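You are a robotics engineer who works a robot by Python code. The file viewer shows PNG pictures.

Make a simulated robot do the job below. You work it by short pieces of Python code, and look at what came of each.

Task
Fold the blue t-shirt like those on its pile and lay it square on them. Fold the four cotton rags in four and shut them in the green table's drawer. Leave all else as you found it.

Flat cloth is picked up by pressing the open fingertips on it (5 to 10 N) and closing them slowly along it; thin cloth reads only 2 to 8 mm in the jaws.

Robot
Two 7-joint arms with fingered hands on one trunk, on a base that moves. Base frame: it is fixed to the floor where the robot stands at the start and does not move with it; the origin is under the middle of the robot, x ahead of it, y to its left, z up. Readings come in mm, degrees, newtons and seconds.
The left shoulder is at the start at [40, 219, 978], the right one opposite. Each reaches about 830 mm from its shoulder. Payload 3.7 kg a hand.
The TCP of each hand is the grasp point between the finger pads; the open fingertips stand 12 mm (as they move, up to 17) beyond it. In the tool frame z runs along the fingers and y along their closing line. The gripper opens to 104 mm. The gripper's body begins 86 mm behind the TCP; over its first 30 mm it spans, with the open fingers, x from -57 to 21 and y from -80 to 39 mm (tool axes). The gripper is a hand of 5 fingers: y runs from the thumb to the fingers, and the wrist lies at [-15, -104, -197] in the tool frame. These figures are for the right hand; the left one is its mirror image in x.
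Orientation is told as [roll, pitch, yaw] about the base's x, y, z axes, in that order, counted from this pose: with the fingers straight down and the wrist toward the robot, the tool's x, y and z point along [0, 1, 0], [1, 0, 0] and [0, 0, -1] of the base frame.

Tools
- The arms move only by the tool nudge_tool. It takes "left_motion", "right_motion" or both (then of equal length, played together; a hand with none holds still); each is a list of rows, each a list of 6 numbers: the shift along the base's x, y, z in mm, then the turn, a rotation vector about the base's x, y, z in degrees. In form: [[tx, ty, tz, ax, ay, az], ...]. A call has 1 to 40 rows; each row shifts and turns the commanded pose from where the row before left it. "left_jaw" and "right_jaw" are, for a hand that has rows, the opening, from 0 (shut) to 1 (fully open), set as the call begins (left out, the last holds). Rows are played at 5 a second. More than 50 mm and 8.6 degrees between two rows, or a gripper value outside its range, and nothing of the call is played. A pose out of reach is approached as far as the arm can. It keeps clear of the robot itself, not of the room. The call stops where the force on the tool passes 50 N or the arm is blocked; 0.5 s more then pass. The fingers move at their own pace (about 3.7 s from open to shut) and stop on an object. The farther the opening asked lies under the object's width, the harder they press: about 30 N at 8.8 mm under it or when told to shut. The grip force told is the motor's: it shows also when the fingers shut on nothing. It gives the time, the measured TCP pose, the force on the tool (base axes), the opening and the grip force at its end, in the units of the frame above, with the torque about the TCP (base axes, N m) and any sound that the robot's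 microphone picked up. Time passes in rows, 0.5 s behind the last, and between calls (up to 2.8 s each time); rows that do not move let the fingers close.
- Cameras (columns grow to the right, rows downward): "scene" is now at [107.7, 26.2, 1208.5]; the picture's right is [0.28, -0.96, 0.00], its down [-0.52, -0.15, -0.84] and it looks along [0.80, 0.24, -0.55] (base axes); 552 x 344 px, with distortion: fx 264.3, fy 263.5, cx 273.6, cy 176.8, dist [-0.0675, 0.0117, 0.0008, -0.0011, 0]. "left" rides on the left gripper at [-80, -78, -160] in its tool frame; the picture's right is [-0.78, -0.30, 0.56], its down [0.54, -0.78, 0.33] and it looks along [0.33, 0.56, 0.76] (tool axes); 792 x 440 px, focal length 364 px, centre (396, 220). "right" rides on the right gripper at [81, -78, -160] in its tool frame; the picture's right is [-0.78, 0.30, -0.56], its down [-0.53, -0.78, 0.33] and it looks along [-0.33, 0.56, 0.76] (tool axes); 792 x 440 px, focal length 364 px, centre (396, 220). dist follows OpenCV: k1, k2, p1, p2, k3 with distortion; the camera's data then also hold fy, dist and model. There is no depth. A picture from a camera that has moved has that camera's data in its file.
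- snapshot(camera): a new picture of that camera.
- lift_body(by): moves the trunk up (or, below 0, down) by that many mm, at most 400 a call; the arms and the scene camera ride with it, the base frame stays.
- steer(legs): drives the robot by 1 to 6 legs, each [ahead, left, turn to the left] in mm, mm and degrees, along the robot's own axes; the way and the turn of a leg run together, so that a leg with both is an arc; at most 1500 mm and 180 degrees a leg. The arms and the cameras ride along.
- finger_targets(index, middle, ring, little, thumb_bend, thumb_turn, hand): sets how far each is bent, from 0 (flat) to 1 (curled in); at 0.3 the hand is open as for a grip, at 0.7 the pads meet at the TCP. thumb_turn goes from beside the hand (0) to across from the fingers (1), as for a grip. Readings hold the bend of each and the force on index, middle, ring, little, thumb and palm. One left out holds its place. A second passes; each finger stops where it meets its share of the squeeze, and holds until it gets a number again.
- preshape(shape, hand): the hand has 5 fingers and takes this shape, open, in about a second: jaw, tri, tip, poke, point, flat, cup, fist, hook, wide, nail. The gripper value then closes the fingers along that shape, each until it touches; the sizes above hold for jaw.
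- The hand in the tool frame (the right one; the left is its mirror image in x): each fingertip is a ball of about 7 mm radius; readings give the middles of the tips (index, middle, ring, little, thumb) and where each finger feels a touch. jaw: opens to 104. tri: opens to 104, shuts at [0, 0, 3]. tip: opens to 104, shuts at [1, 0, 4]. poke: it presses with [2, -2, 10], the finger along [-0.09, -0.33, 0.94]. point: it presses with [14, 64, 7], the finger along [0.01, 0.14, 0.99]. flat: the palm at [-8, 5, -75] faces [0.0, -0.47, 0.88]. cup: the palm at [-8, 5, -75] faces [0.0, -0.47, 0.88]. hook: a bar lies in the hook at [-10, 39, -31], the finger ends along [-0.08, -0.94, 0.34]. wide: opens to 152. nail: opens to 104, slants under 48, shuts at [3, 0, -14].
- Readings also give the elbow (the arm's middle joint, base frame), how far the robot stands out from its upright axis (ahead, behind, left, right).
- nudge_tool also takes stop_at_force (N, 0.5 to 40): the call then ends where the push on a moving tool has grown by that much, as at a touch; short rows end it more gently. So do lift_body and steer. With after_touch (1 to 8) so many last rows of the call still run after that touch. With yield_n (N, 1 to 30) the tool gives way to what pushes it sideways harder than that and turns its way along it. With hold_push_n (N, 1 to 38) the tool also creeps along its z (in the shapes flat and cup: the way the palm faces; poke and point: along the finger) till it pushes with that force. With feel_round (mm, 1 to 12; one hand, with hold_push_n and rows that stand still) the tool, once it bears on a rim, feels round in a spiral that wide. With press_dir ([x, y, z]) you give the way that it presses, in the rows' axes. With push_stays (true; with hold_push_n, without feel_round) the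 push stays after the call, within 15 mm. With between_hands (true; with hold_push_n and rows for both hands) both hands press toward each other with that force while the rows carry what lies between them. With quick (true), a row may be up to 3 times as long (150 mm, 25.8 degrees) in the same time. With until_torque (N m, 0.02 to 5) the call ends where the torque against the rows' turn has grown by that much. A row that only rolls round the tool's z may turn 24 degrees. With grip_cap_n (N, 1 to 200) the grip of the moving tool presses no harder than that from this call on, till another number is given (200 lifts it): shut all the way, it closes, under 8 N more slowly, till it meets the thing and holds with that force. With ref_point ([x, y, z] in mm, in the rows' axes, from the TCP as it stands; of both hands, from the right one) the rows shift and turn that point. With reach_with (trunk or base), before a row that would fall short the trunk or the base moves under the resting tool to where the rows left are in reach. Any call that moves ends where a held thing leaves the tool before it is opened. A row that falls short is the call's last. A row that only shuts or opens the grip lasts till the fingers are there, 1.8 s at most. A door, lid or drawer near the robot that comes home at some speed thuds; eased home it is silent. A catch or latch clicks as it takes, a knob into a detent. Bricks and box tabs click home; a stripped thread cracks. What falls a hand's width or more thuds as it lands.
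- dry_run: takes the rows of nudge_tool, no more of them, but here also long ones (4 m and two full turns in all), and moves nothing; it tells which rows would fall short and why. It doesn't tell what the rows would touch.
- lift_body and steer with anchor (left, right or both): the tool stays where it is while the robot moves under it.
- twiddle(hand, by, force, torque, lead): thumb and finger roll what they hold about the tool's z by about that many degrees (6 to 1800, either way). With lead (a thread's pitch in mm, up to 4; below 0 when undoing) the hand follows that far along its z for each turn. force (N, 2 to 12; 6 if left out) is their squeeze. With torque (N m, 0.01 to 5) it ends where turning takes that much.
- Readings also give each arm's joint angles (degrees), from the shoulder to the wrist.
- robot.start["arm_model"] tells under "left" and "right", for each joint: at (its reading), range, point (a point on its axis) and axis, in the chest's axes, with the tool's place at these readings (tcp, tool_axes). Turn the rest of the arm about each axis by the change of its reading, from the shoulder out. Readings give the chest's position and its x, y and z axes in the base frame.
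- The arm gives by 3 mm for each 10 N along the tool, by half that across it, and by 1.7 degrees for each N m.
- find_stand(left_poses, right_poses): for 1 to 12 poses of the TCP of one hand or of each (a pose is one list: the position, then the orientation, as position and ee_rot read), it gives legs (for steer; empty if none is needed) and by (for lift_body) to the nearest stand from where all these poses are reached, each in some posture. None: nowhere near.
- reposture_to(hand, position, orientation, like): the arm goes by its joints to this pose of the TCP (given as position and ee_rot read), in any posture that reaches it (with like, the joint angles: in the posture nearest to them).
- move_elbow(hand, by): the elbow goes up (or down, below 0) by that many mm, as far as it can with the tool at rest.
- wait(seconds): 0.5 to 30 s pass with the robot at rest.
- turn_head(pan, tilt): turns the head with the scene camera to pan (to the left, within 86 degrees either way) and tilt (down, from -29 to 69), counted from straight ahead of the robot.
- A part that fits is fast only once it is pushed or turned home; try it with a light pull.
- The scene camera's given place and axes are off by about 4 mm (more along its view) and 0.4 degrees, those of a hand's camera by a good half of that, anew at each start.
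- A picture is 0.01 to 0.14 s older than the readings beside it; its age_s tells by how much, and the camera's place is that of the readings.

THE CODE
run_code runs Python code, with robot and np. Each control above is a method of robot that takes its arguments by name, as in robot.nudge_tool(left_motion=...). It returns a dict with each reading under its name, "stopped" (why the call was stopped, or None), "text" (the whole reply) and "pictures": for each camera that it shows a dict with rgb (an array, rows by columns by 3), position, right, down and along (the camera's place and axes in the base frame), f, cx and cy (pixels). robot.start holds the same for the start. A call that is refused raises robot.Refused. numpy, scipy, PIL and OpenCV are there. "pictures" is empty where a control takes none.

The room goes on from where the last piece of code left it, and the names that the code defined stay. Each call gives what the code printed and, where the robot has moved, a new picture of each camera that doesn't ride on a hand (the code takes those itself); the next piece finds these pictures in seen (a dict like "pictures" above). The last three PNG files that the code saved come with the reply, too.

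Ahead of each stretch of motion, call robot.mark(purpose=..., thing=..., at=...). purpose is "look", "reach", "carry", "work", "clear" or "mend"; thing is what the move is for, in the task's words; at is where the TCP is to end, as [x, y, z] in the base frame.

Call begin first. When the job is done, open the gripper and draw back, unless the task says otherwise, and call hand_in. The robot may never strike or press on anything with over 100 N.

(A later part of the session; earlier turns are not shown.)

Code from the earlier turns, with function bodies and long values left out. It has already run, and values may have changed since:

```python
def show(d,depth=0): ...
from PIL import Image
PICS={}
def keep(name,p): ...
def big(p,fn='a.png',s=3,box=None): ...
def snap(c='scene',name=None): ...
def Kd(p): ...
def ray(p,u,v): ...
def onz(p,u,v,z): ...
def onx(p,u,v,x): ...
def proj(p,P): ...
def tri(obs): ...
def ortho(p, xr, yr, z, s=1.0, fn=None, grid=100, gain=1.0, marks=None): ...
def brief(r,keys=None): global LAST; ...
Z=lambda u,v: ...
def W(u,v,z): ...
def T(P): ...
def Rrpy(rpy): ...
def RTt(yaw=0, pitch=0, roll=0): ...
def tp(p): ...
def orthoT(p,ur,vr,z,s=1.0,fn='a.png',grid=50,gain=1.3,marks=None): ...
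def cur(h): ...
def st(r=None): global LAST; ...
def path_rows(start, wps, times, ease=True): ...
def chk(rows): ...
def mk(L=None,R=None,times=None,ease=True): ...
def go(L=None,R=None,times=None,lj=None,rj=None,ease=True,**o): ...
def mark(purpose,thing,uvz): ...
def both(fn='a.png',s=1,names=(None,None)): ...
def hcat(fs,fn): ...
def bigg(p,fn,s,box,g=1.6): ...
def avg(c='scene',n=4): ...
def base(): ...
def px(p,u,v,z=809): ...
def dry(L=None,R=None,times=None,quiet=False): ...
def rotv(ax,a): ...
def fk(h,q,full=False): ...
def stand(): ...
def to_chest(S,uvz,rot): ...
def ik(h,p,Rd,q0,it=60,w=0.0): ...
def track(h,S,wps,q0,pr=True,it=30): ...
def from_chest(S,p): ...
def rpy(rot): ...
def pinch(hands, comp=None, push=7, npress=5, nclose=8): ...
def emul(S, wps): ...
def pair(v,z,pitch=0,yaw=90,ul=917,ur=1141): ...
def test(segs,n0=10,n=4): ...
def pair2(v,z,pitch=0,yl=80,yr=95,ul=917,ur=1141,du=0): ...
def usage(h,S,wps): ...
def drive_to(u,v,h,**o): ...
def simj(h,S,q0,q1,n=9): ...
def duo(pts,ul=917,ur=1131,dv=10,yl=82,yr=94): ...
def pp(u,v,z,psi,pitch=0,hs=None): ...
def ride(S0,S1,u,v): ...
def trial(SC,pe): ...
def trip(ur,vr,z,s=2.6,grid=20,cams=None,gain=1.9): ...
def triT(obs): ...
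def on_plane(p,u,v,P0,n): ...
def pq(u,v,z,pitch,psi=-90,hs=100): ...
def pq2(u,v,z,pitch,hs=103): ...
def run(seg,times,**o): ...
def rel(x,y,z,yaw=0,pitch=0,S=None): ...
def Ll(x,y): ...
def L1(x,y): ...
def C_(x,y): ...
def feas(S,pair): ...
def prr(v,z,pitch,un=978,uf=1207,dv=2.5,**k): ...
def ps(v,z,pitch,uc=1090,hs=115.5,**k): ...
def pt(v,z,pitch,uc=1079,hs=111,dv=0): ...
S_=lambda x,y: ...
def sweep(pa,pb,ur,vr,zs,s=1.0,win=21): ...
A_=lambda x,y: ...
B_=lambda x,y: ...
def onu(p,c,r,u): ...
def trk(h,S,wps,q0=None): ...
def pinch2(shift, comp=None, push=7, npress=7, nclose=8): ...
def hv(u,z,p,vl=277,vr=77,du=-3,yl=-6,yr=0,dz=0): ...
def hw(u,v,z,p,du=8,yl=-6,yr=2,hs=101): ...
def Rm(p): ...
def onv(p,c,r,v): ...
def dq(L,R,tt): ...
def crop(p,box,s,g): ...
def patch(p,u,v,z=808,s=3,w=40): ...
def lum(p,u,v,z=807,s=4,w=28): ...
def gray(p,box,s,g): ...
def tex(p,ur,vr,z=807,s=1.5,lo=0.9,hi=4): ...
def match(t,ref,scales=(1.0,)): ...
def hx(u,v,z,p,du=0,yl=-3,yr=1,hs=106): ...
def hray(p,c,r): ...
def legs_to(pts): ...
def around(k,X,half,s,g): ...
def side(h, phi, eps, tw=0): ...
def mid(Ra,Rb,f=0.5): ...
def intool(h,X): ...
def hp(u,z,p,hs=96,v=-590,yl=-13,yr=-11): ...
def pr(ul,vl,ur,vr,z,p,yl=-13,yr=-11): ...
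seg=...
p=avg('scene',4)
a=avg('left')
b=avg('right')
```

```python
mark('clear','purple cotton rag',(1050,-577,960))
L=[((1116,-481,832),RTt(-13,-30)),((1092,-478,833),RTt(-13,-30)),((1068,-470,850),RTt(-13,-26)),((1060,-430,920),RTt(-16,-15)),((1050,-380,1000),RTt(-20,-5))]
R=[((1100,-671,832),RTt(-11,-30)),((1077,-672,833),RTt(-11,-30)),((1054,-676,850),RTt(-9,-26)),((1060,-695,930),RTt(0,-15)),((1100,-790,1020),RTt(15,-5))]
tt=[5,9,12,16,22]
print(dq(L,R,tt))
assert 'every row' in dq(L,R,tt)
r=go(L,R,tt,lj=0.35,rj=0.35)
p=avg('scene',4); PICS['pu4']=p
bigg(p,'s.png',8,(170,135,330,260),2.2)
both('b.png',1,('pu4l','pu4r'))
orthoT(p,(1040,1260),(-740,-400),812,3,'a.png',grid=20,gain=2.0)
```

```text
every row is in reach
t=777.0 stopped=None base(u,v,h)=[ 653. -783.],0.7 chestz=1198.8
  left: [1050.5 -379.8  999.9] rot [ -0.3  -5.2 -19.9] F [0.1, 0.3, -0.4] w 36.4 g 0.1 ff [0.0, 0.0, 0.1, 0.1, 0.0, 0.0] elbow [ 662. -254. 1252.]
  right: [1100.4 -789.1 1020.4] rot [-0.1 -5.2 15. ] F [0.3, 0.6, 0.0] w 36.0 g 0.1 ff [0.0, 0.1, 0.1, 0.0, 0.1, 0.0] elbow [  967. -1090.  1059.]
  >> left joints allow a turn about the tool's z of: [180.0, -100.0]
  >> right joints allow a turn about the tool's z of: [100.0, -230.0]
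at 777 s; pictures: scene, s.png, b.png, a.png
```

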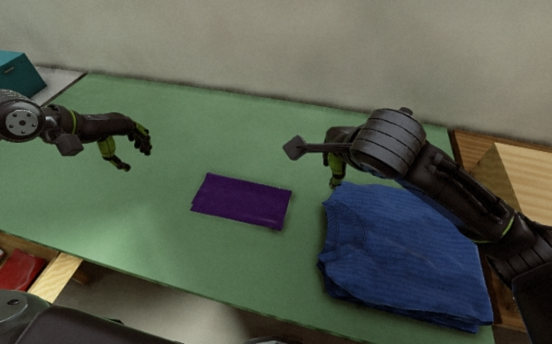

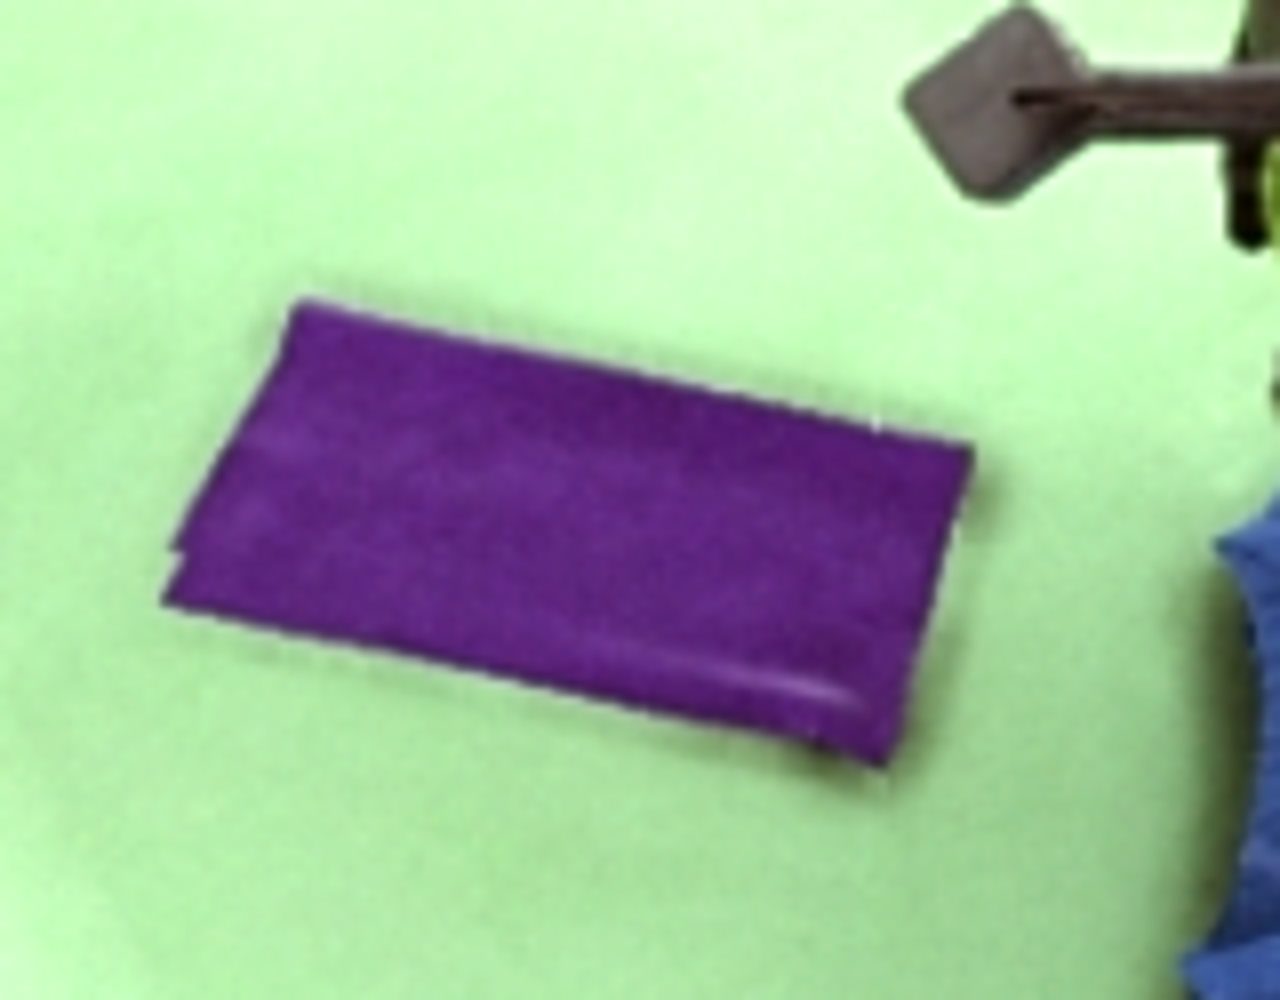

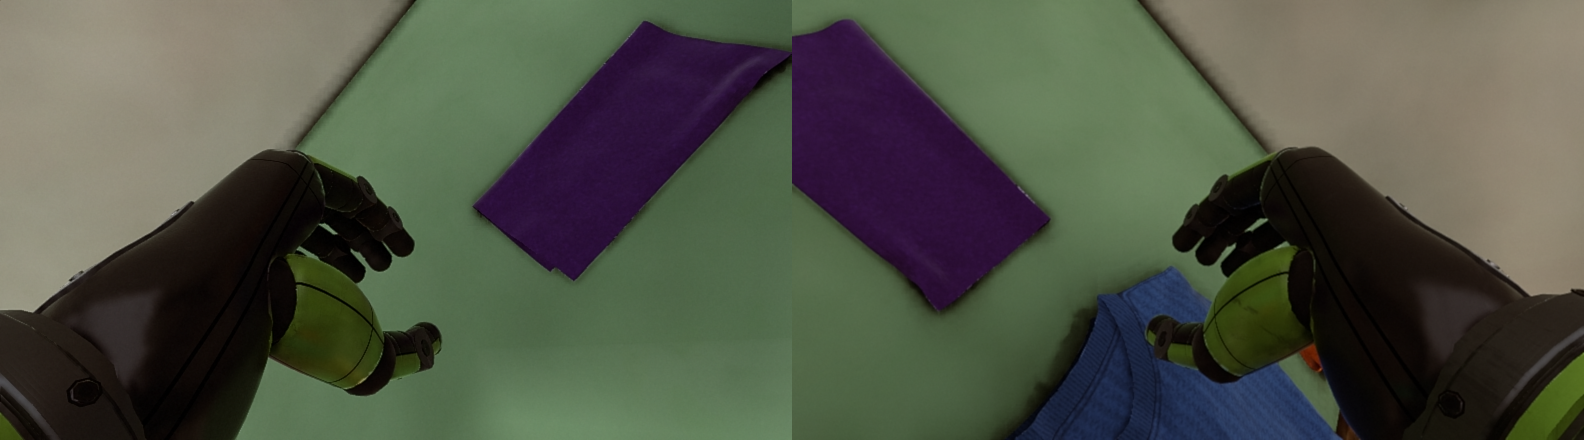

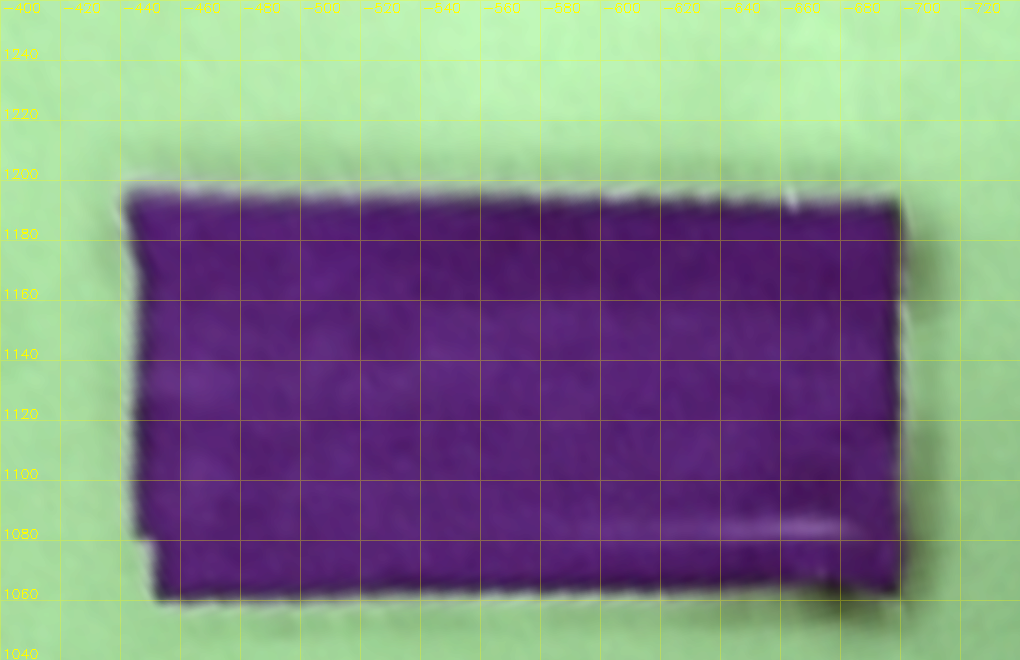

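```python
mark('look','orange cotton rag',(1100,-789,1020))
r=robot.turn_head(pan=-14,tilt=44); st(r)
p=avg('scene',6); PICS['or0']=p
print(proj(p,[W(1400,-1090,820)]))
print([k for k in PICS.keys()][-40:])
```

```text
t=778.3 stopped=None base(u,v,h)=[ 653. -783.],0.7 chestz=1198.9
  left: [1050.3 -380.2 1000.1] rot [ -0.3  -5.2 -19.9] F [0.7, 0.2, -0.1] w 36.4 g 0.1 ff [0.1, 0.0, 0.0, 0.0, 0.1, 0.1] elbow [ 662. -254. 1252.]
  right: [1100.3 -789.3 1020.2] rot [-0.1 -5.3 14.9] F [0.0, 0.7, 0.0] w 36.0 g 0.1 ff [0.1, 0.1, 0.1, 0.0, 0.1, 0.0] elbow [  966. -1090.  1059.]
[[311.04408577 160.79089289]]
['l106', 'r106', 's64', 'l107', 'r107', 'l108', 'r108', 'l109', 'r109', 's65', 'r110', 'r111', 's66', 'l112', 'r112', 'r113', 'r114', 'l115', 'r115', 's67', 'l116', 'r116', 's68', 'l117', 'r117', 's69', 'l118', 's70', 'l119', 'r119', 's71', 'pu1', 'pu2', 'pu3', 'pu3l', 'pu3r', 'pu4', 'pu4l', 'pu4r', 'or0']
at 778 s; pictures: scene
```

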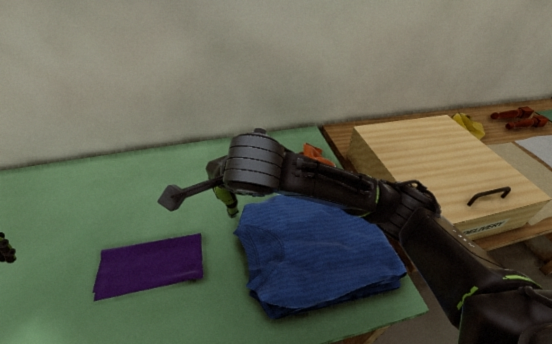

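```python
X=W(1380,-1080,825); out=[]
for k,q in PICS.items():
    try:
        uv=proj(q,[X])[0]; h,w=q['rgb'].shape[:2]
        if not(20<uv[0]<w-20 and 20<uv[1]<h-20): continue
        c,rw=int(uv[0]),int(uv[1]); col=q['rgb'][rw-3:rw+4,c-3:c+4].reshape(-1,3).mean(0)
        if col[0]>1.6*col[1]: out.append((np.linalg.norm(np.array(q['position'])-X)/q['f'],k,uv.round(),T(q['position']).round(),col.round()))
    except Exception as e: pass
out.sort(key=lambda t:t[0])
for o in out[:14]: print(o)
ims=[]
for o in out[:6]:
    q=PICS[o[1]]; rad=150/o[0]; c,rw=o[2]
    im=Image.fromarray(np.clip(q['rgb']*1.7,0,255).astype(np.uint8)).crop((int(c-rad),int(rw-rad),int(c+rad),int(rw+rad))).resize((520,520),Image.BICUBIC); ims.append(np.array(im))
Image.fromarray(np.vstack([np.hstack(ims[:3]),np.hstack(ims[3:6])])).save('a.png')
```

```text
(np.float64(1.5499859561072524), 'l59', array([212., 103.]), array([1131., -628., 1054.]), array([104.,  40.,  13.]))
(np.float64(1.5817360895100352), 'l58', array([202.,  91.]), array([1129., -609., 1042.]), array([119.,  49.,  19.]))
(np.float64(1.6279861884565072), 'r112', array([424., 141.]), array([ 960., -955., 1225.]), array([121.,  42.,   5.]))
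(np.float64(1.6938315799212142), 'r14', array([567., 285.]), array([ 962., -640.,  936.]), array([13.,  7.,  5.]))
(np.float64(1.7108834020314254), 'r69', array([374.,  36.]), array([  903., -1086.,  1226.]), array([117.,  40.,   5.]))
(np.float64(1.7286590411220524), 'l57', array([262., 125.]), array([1132., -568., 1094.]), array([101.,  39.,  13.]))
(np.float64(1.7442774842619553), 'r3', array([677., 191.]), array([ 956., -632.,  978.]), array([120.,  42.,   7.]))
(np.float64(1.7746093810940098), 'r2', array([650., 198.]), array([ 951., -634., 1013.]), array([122.,  42.,   6.]))
(np.float64(1.7889959288658026), 'r4', array([650., 195.]), array([ 946., -632., 1013.]), array([118.,  40.,   6.]))
(np.float64(1.8059117824336324), 'r6', array([629., 209.]), array([ 952., -631., 1044.]), array([103.,  35.,   4.]))
(np.float64(1.8542768072603835), 'r73', array([416., 264.]), array([ 777., -784.,  896.]), array([7., 4., 3.]))
(np.float64(1.891961033592671), 'l65', array([396., 277.]), array([1107., -728., 1351.]), array([25., 11.,  6.]))
(np.float64(1.9064620720711847), 'r70', array([582., 112.]), array([ 781., -797., 1031.]), array([111.,  39.,   5.]))
(np.float64(1.9756225132769256), 'r65', array([55., 43.]), array([1039., -727., 1351.]), array([112.,  36.,   4.]))
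at 778 s; pictures: a.png
```

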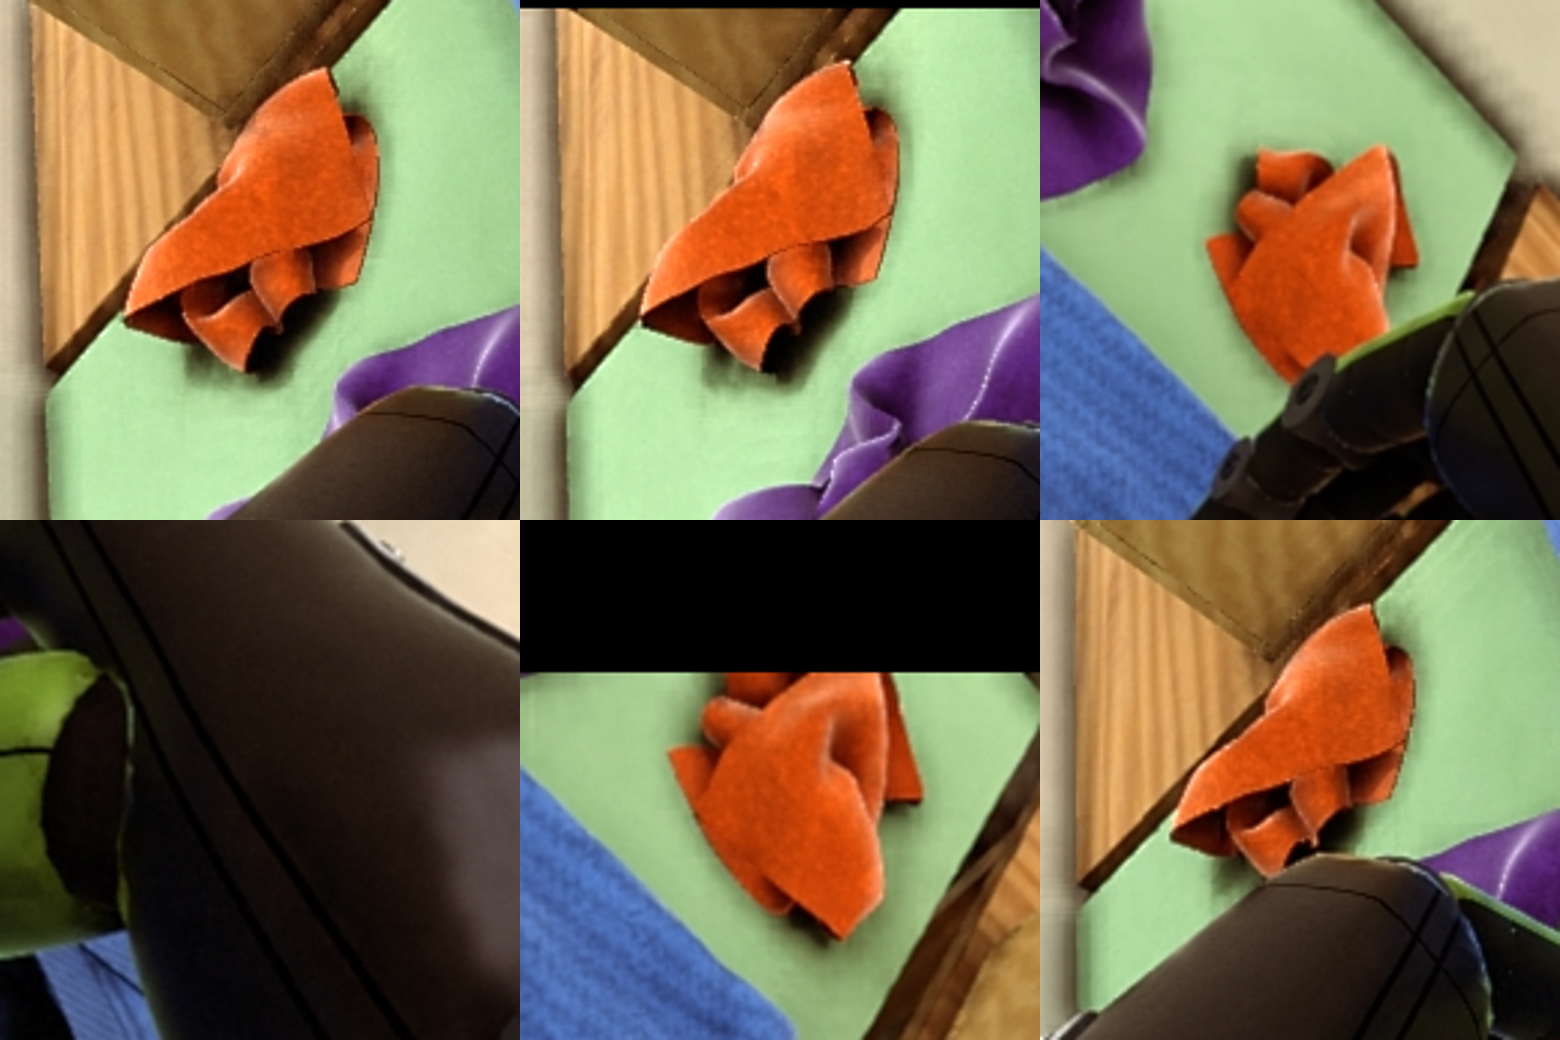

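```python
trip((1270,1520),(-1190,-990),812,s=2.6,cams=[PICS['r69'],PICS['r112'],PICS['l59']],gain=1.7)
print(stand())
```

```text
(np.float64(653.2540438521622), np.float64(-783.7479213310854), 0.7000000000000002, np.float64(1198.8999999999999))
at 778 s; pictures: a.png
```

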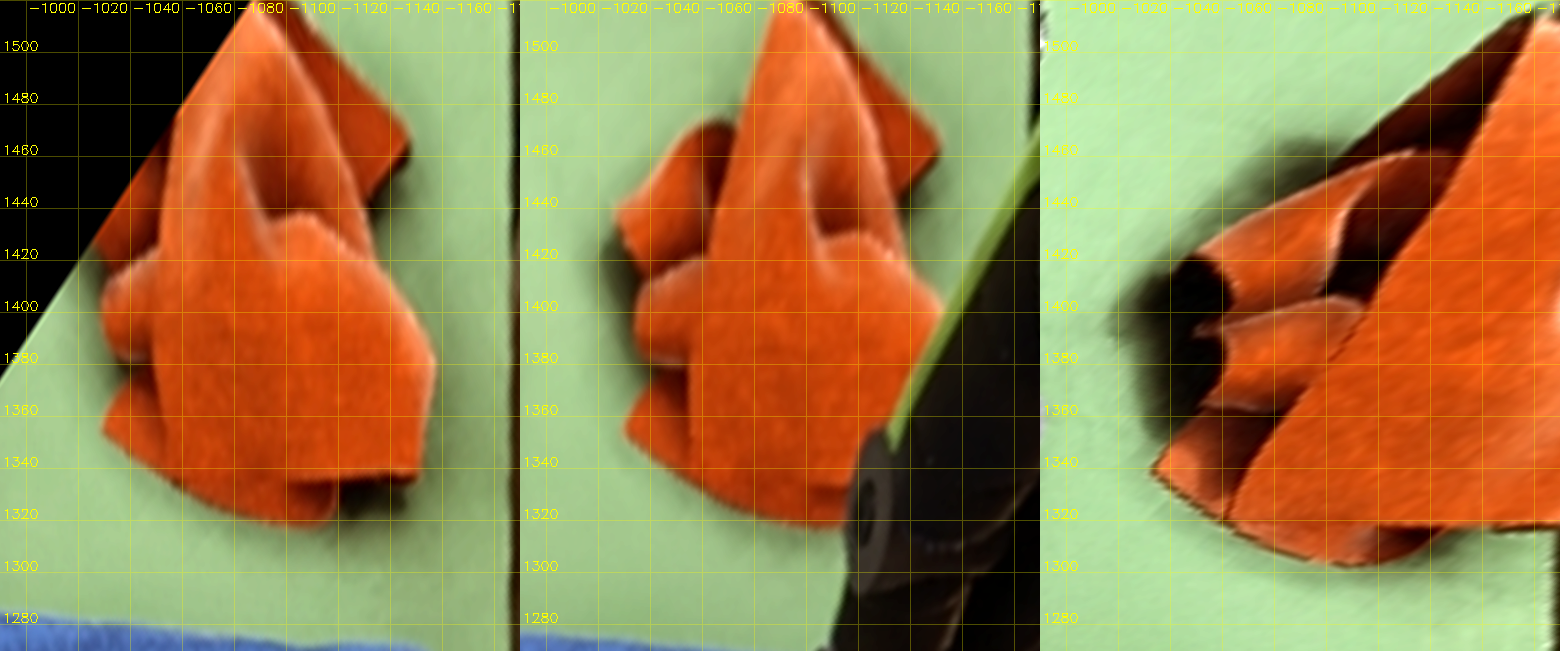

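```python
mark('reach','orange cotton rag',(1345,-1038,816))
R=[((1220,-920,1005),RTt(10,-5)),((1315,-1012,955),RTt(6,-3)),((1338,-1030,900),RTt(5,0))]
print(dq(None,R,[6,11,16]))
trk('right',stand(),R+[((1348,-1038,816),RTt(5,0))])
```

```text
every row is in reach
r [1220 -920 1005] [ 69.  39. -63. 103.  46. -78.  48.] err 0 0 elbow [  940. -1187.  1115.] wrist [1103. -956. 1192.]
r [ 1315 -1012   955] [ 69.  37. -64.  74.  52. -62.  30.] err 0 0 elbow [  946. -1178.  1114.] wrist [ 1203. -1039.  1147.]
r [ 1338 -1030   900] [ 67.  31. -63.  58.  53. -56.  21.] err 0 0 elbow [  958. -1150.  1099.] wrist [ 1235. -1054.  1097.]
r [ 1348 -1038   816] [ 62.  24. -61.  42.  54. -45.  13.] err 0 0 elbow [  962. -1114.  1068.] wrist [ 1245. -1062.  1013.]
at 778 s; pictures: scene
```

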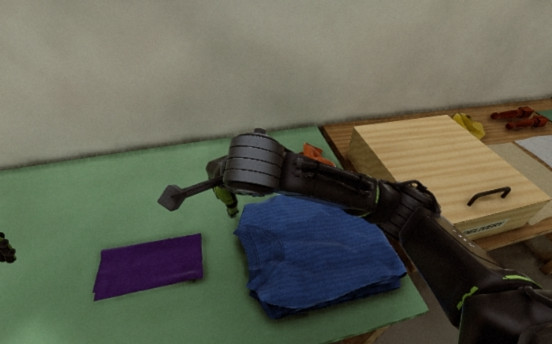

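```python
r=robot.preshape(shape='tip',hand='right'); st(r)
print([ (k,r[k]) for k in r if k.startswith('right') and ('tip' in k or 'bend' in k)])
r=go(None,R,[6,11,16],rj=0.4)
print([ (k,r[k]) for k in r if k.startswith('right') and ('tip' in k or 'bend' in k)])
b=avg('right',3); PICS['or1']=b
bigg(b,'b.png',2,(0,0,792,440),1.6)
p=avg('scene',4); PICS['or1s']=p
bigg(p,'s.png',7,(240,100,400,210),1.6)
```

```text
t=779.2 stopped=None base(u,v,h)=[ 653. -783.],0.7 chestz=1198.9
  left: [1050.3 -380.2 1000.1] rot [ -0.3  -5.2 -19.9] F [0.2, 0.0, -0.2] w 36.4 g 0.0 ff [0.0, 0.0, 0.1, 0.0, 0.1, 0.0] elbow [ 662. -254. 1252.]
  right: [1100.2 -789.4 1020.3] rot [-0.1 -5.3 14.9] F [0.2, 0.5, 0.4] w 99.2 g 0.0 ff [0.1, 0.0, 0.0, 0.0, 0.1, 0.0] elbow [  966. -1090.  1059.]
[('right_bend', [0.3, 0.92, 0.93, 0.93, 0.33, 0.97]), ('right_fingertips', [[1.1, 59.0, 1.6], [-9.1, -4.7, -45.1], [-25.4, -6.4, -53.3], [-36.5, -10.0, -57.2], [-1.5, -59.2, 1.9]])]
t=782.9 stopped=None base(u,v,h)=[ 653. -783.],0.7 chestz=1199.3
  left: [1050.5 -380.4 1000.1] rot [ -0.3  -5.2 -19.9] F [0.2, 0.3, -0.5] w 36.4 g 0.1 ff [0.1, 0.1, 0.0, 0.0, 0.0, 0.0] elbow [ 661. -254. 1253.]
  right: [ 1337.6 -1029.6   899.3] rot [-0.   0.4  5.3] F [0.3, 0.7, 0.3] w 39.6 g 0.1 ff [0.0, 0.0, 0.1, 0.1, 0.1, 0.1] elbow [  953. -1137.  1072.]
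  >> right joints allow a turn about the tool's z of: [70.0, -40.0]
[('right_bend', [0.54, 0.93, 0.95, 0.96, 0.55, 1.0]), ('right_fingertips', [[0.1, 28.9, 4.2], [-8.4, -3.6, -47.0], [-24.5, -7.4, -55.1], [-36.0, -8.4, -62.3], [0.1, -29.3, 3.1]])]
at 783 s; pictures: scene, b.png, s.png
```

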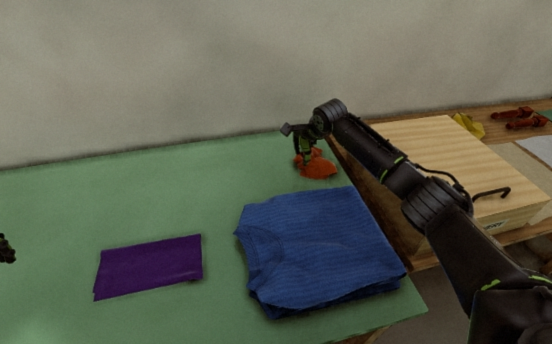

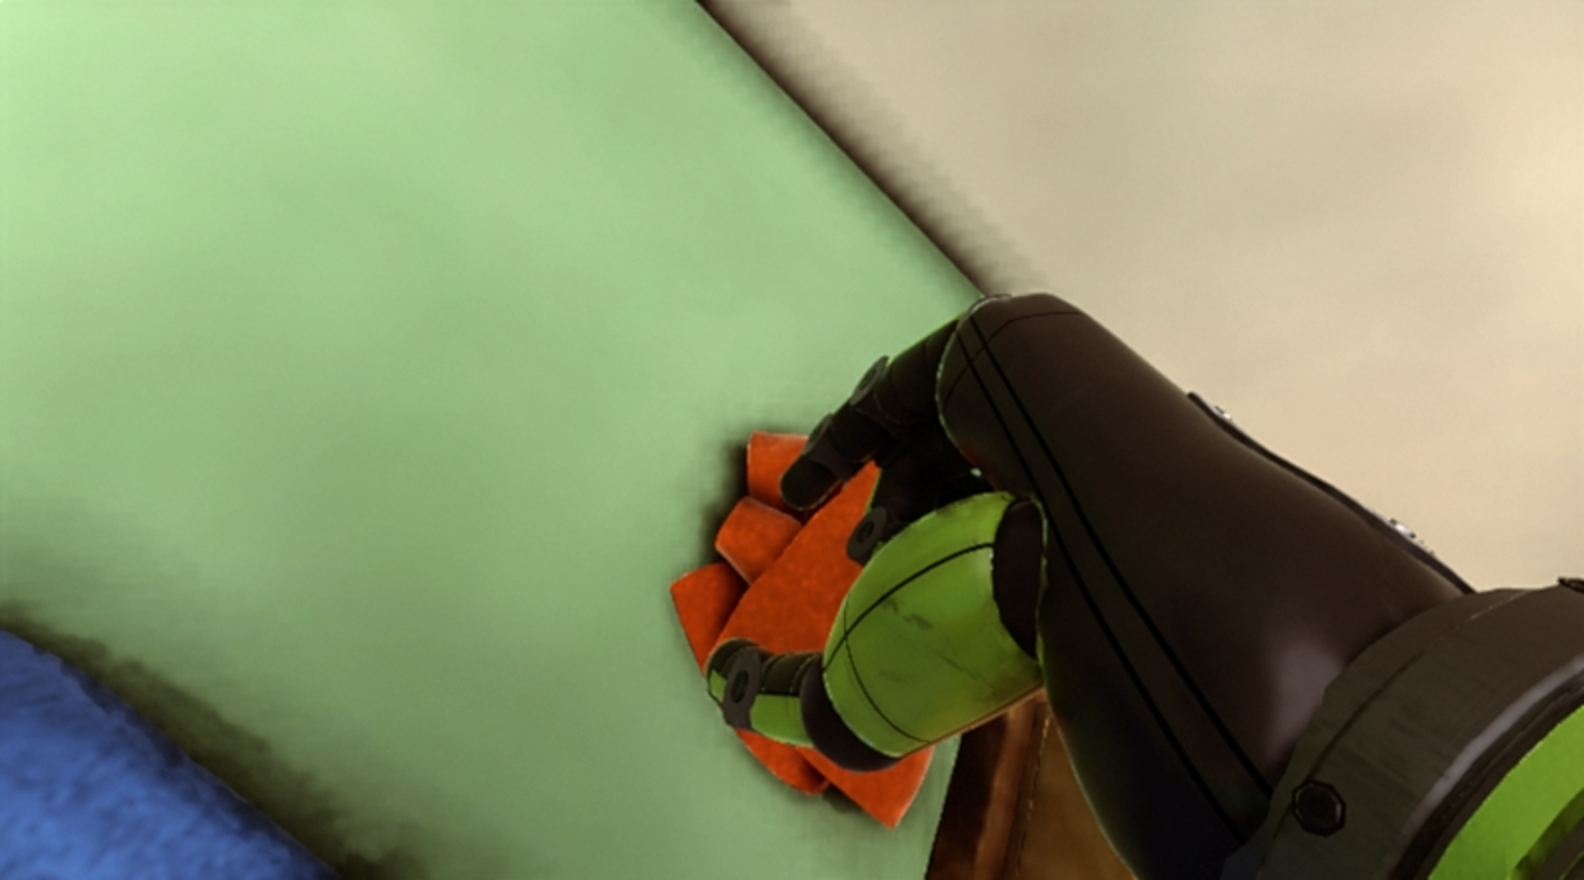

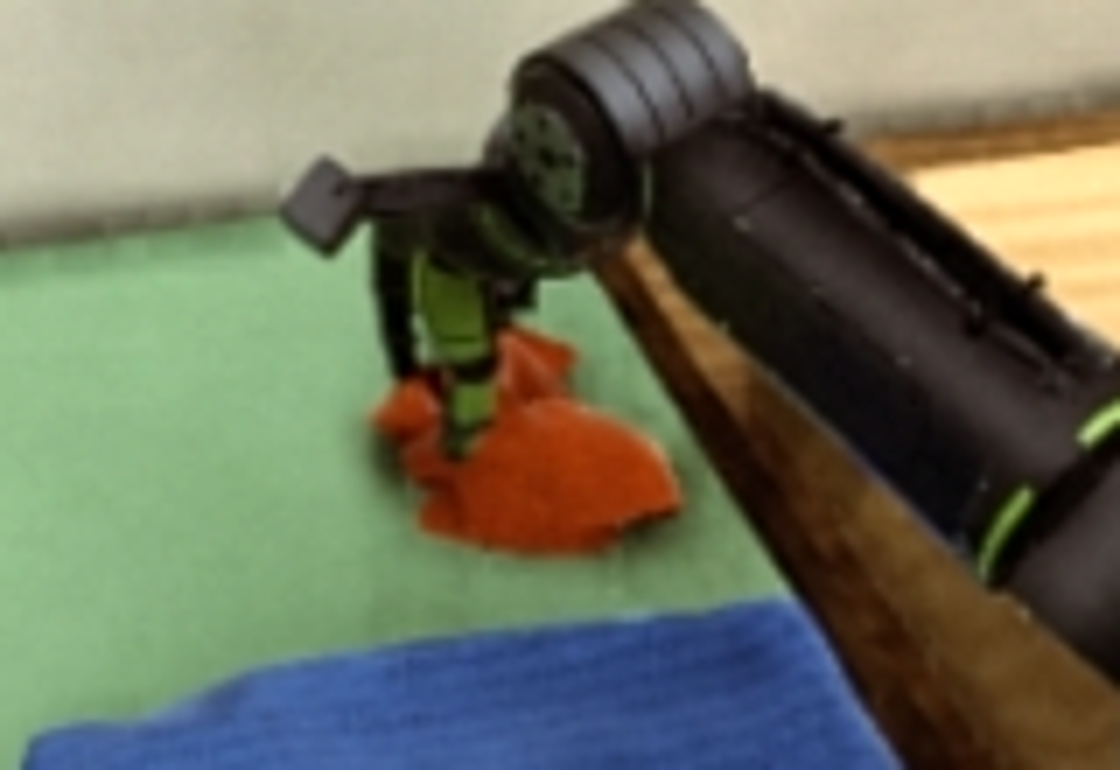

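```python
orthoT(b,(1280,1440),(-1120,-990),810,6,'a.png',grid=10,gain=2.0)
bigg(b,'b.png',8,(310,200,450,400),2.4)
print('B',px(b,335.5,294,809), triT([(b,335.5,294),(p,240+421/7,100+525/7)]))
print('valley',px(b,363,281,812), px(b,374,291,812))
print('bump',triT([(b,358,271),(p,240+402/7,100+455/7)]))
```

```text
B [ 1353.  -1033.6   809. ] (array([ 1354., -1036.,   807.]), [array([1.6, 1.2]), array([-0.4,  0.1])])
valley [ 1373.1 -1047.1   812. ] [ 1371.7 -1059.1   812. ]
bump (array([ 1359., -1027.,   849.]), [array([-0.4, -0.3]), array([ 0.1, -0. ])])
at 783 s; pictures: a.png, b.png
```

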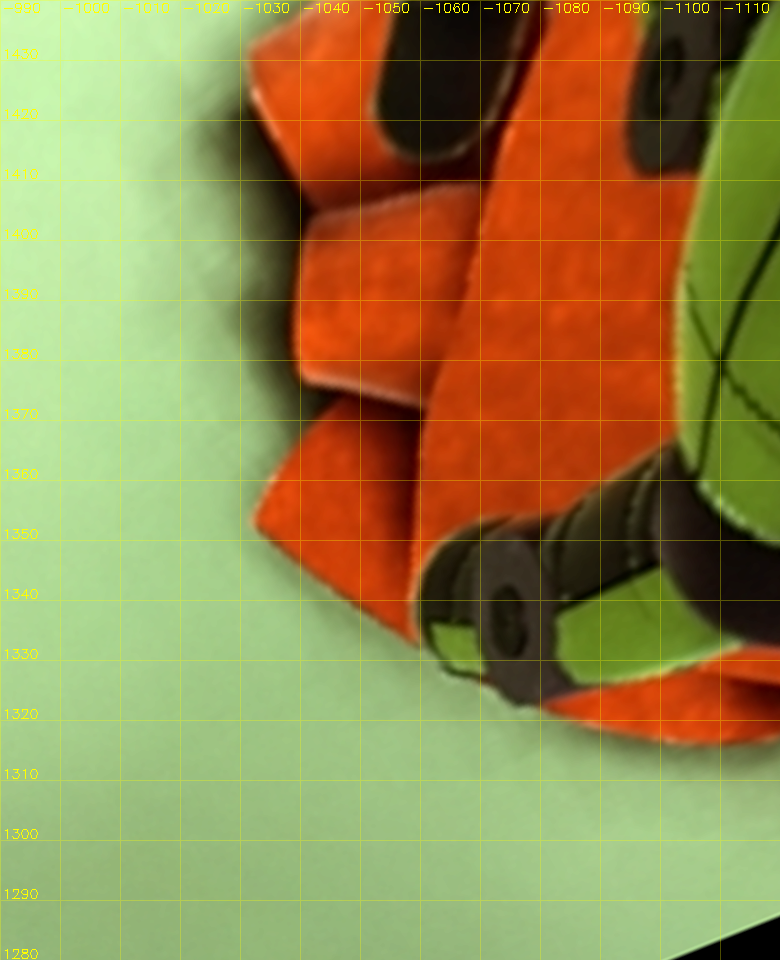

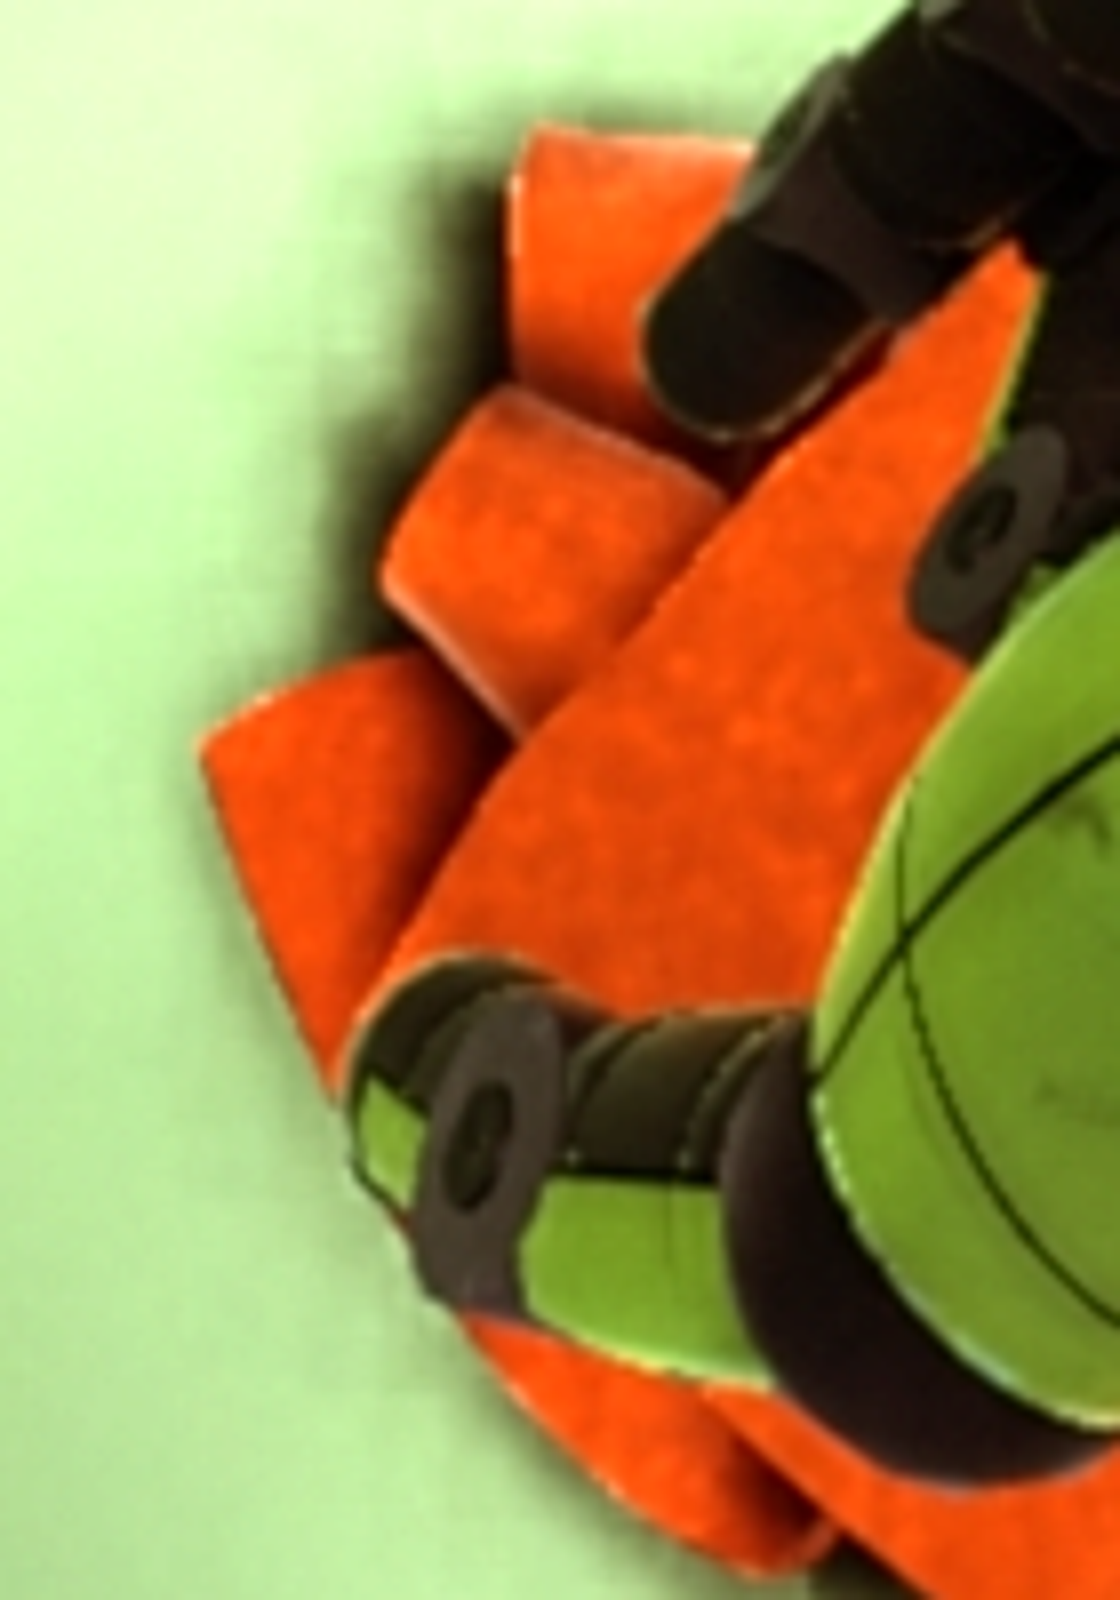

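```python
mark('reach','orange cotton rag',(1368,-1044,817))
R=[((1362,-1042,858),RTt(3,0)),((1368,-1044,827),RTt(2,0))]
print(dq(None,R,[4,8]))
r=go(None,R,[4,8],rj=0.42)
b=avg('right',2); bigg(b,'b.png',6,(300,170,480,380),2.4)
```

```text
every row is in reach
t=785.6 stopped=None base(u,v,h)=[ 653. -783.],0.7 chestz=1199.2
  left: [1050.4 -380.3 1000.1] rot [ -0.3  -5.2 -19.9] F [0.1, 0.3, -0.5] w 36.4 g 0.1 ff [0.0, 0.0, 0.0, 0.1, 0.0, 0.0] elbow [ 661. -254. 1253.]
  right: [ 1368.1 -1043.5   827.2] rot [-0.2 -0.3  1.9] F [0.3, 0.8, 0.3] w 42.0 g 0.0 ff [0.0, 0.0, 0.0, 0.1, 0.0, 0.0] elbow [  972. -1087.  1069.]
  >> right joints allow a turn about the tool's z of: [40.0, -10.0]
at 786 s; pictures: scene, b.png
```

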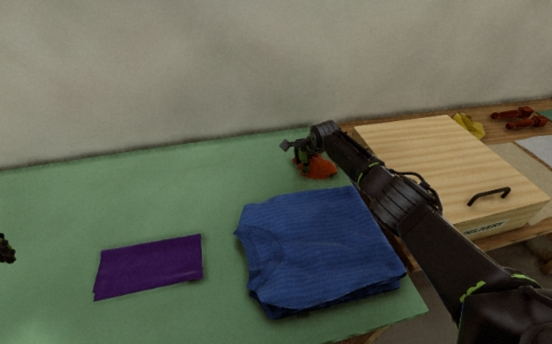

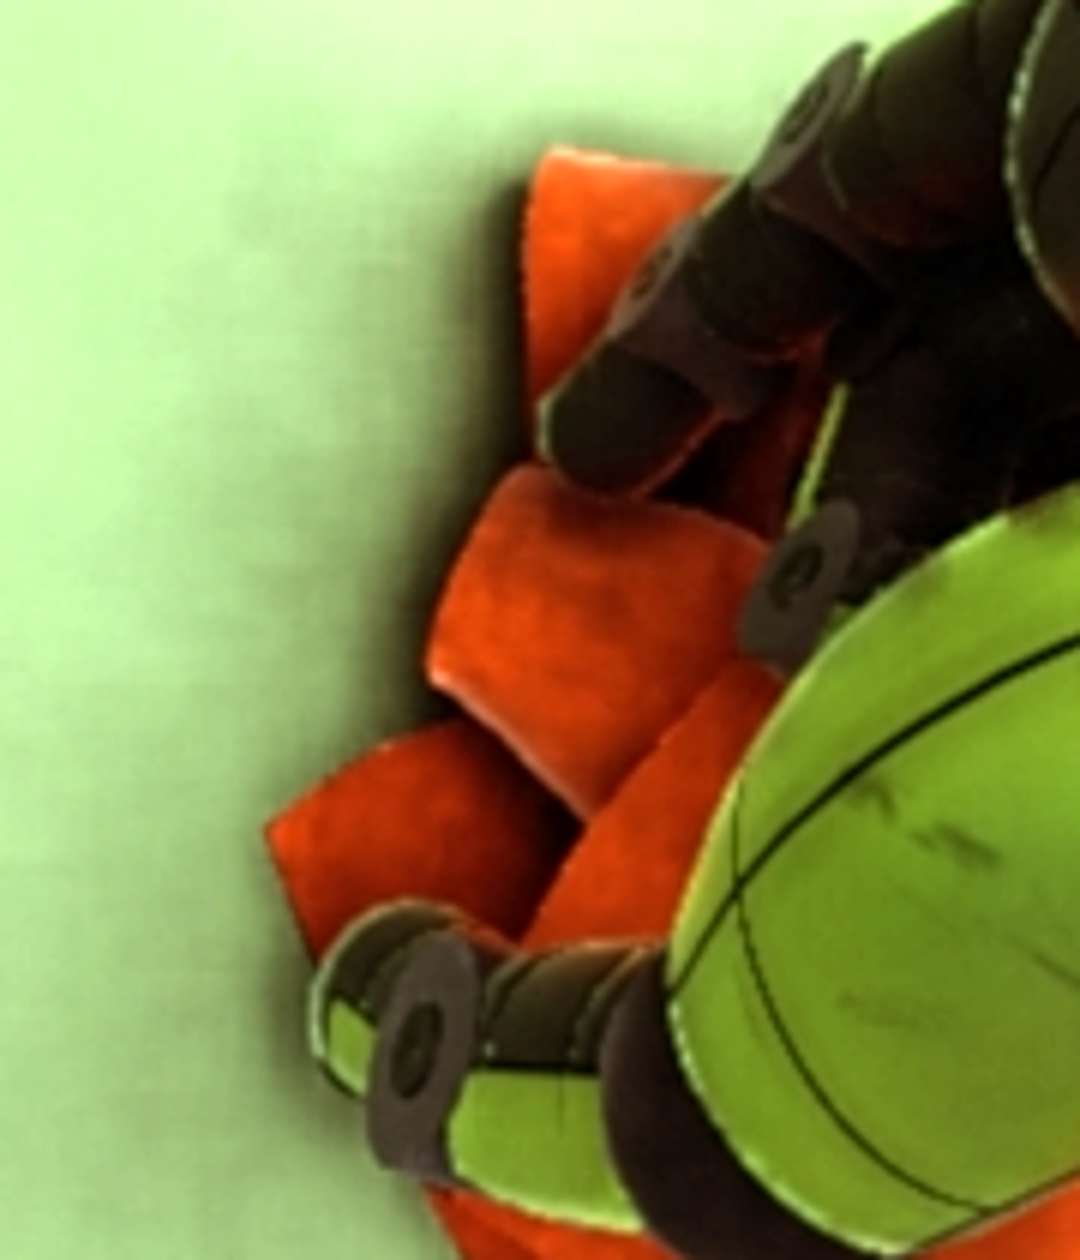

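```python
r=pinch2({'right':(3,-1.5)},push=5,npress=6,nclose=10)
b=avg('right',2); bigg(b,'b.png',6,(300,170,480,380),2.4)
```

```text
t=787.2 stopped=None base(u,v,h)=[ 653. -783.],0.7 chestz=1199.3
  left: [1050.2 -380.3 1000.2] rot [ -0.3  -5.2 -19.9] F [0.3, 0.2, -0.5] w 36.4 g 0.0 ff [0.0, 0.1, 0.0, 0.0, 0.0, 0.0] elbow [ 661. -254. 1253.]
  right: [ 1371.3 -1046.2   816.5] rot [-0.1 -0.4  1.8] F [0.3, 0.5, 1.7] w 42.0 g 0.0 ff [0.1, 0.0, 0.0, 0.0, 0.1, 0.0] elbow [  977. -1074.  1073.]
  >> right joints allow a turn about the tool's z of: [40.0, 0.0]
t=791.5 stopped=None base(u,v,h)=[ 653. -783.],0.7 chestz=1199.6
  left: [1050.1 -380.2 1000.1] rot [ -0.3  -5.2 -19.9] F [0.2, 0.0, -0.5] w 36.4 g 0.1 ff [0.0, 0.0, 0.0, 0.1, 0.0, 0.1] elbow [ 662. -254. 1253.]
  right: [ 1371.8 -1045.    815.4] rot [-0.1 -0.5  1.9] F [-0.7, 1.1, 4.8] w 0.0 g 30.1 ff [4.7, 0.0, 0.0, 0.0, 0.0, 0.0] elbow [  978. -1072.  1074.]
  >> right joints allow a turn about the tool's z of: [30.0, 0.0]
at 791 s; pictures: scene, b.png
```

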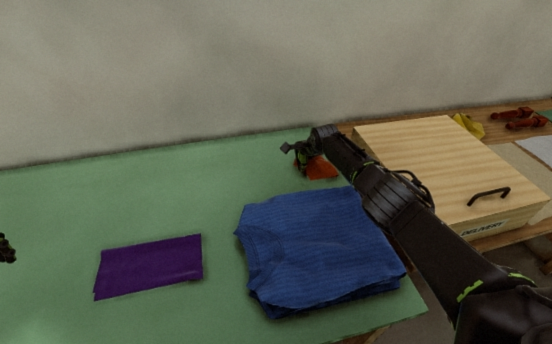

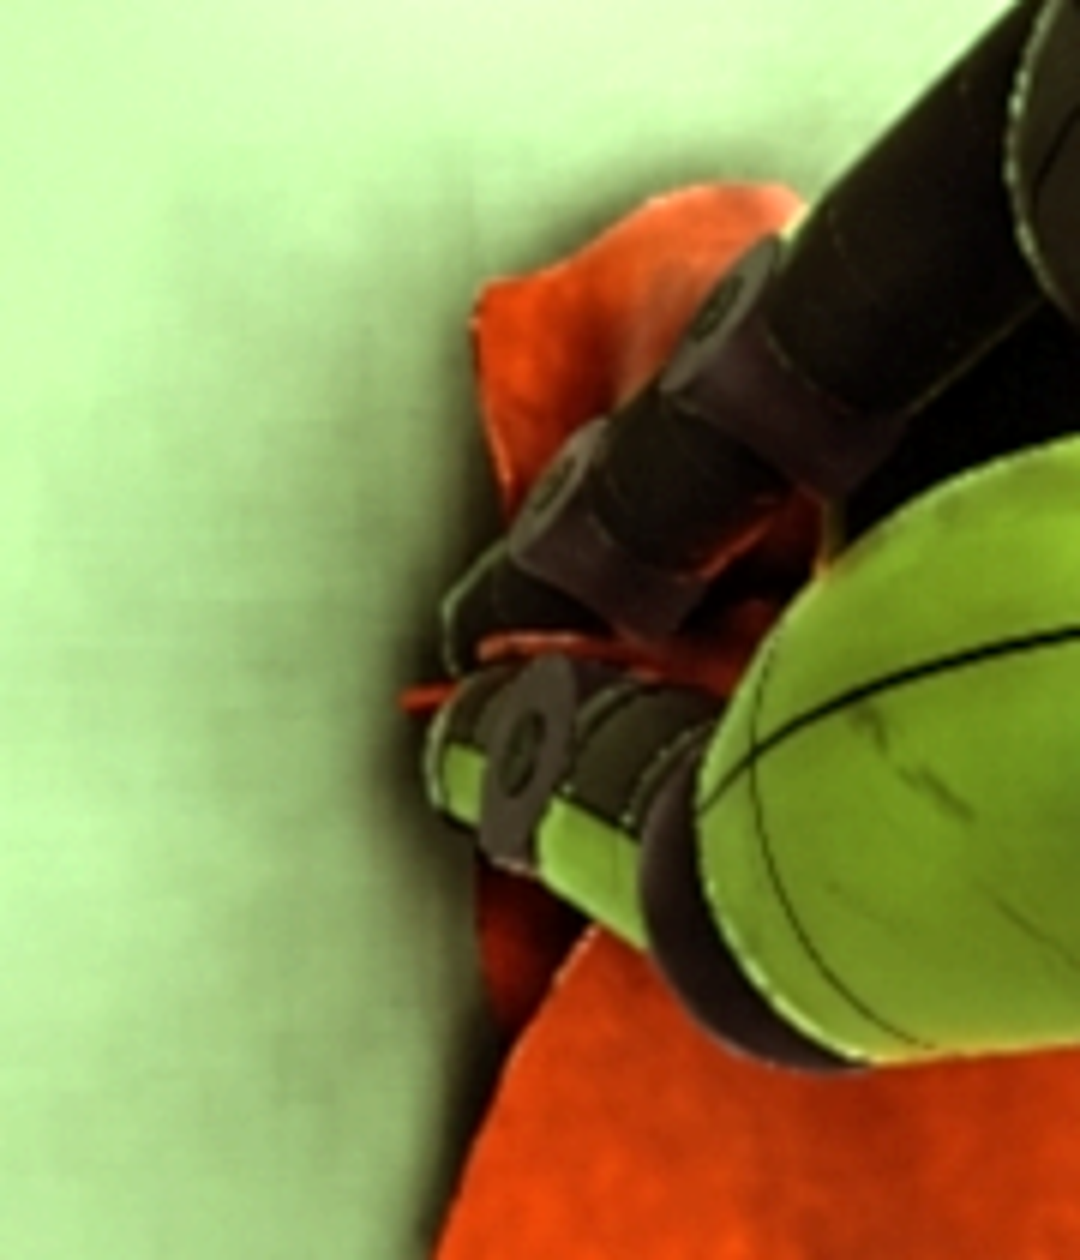

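```python
mark('carry','orange cotton rag',(1150,-830,1270))
R=[((1368,-1043,880),RTt(2,-2)),((1348,-1030,1030),RTt(2,-8)),((1315,-1000,1170),RTt(2,-15)),((1255,-940,1262),RTt(2,-15)),((1150,-830,1275),RTt(5,-8))]
tt=[4,9,14,19,26]
s=dq(None,R,tt); print(s); assert 'every row' in s
r=go(None,R,tt)
print([l for l in r['text'].split('\n') if 'stands out' in l or 'ahead' in l])
```

```text
every row is in reach
t=797.1 stopped=None base(u,v,h)=[ 653. -783.],0.7 chestz=1199.3
  left: [1050.1 -380.  1000.2] rot [ -0.3  -5.2 -19.9] F [-0.1, 0.2, -0.3] w 36.4 g 0.1 ff [0.1, 0.0, 0.0, 0.1, 0.0, 0.1] elbow [ 662. -254. 1253.]
  right: [1148.7 -829.6 1273.5] rot [ 0.3 -7.7  5.1] F [0.1, 0.7, 0.1] w 0.0 g 30.1 ff [0.0, 0.0, 0.1, 0.0, 0.1, 0.1] elbow [  984. -1098.  1288.]
  >> right joints allow a turn about the tool's z of: [100.0, -120.0]
['stands out: [530.0, 320.0, 600.0, 390.0]']
at 797 s; pictures: scene
```

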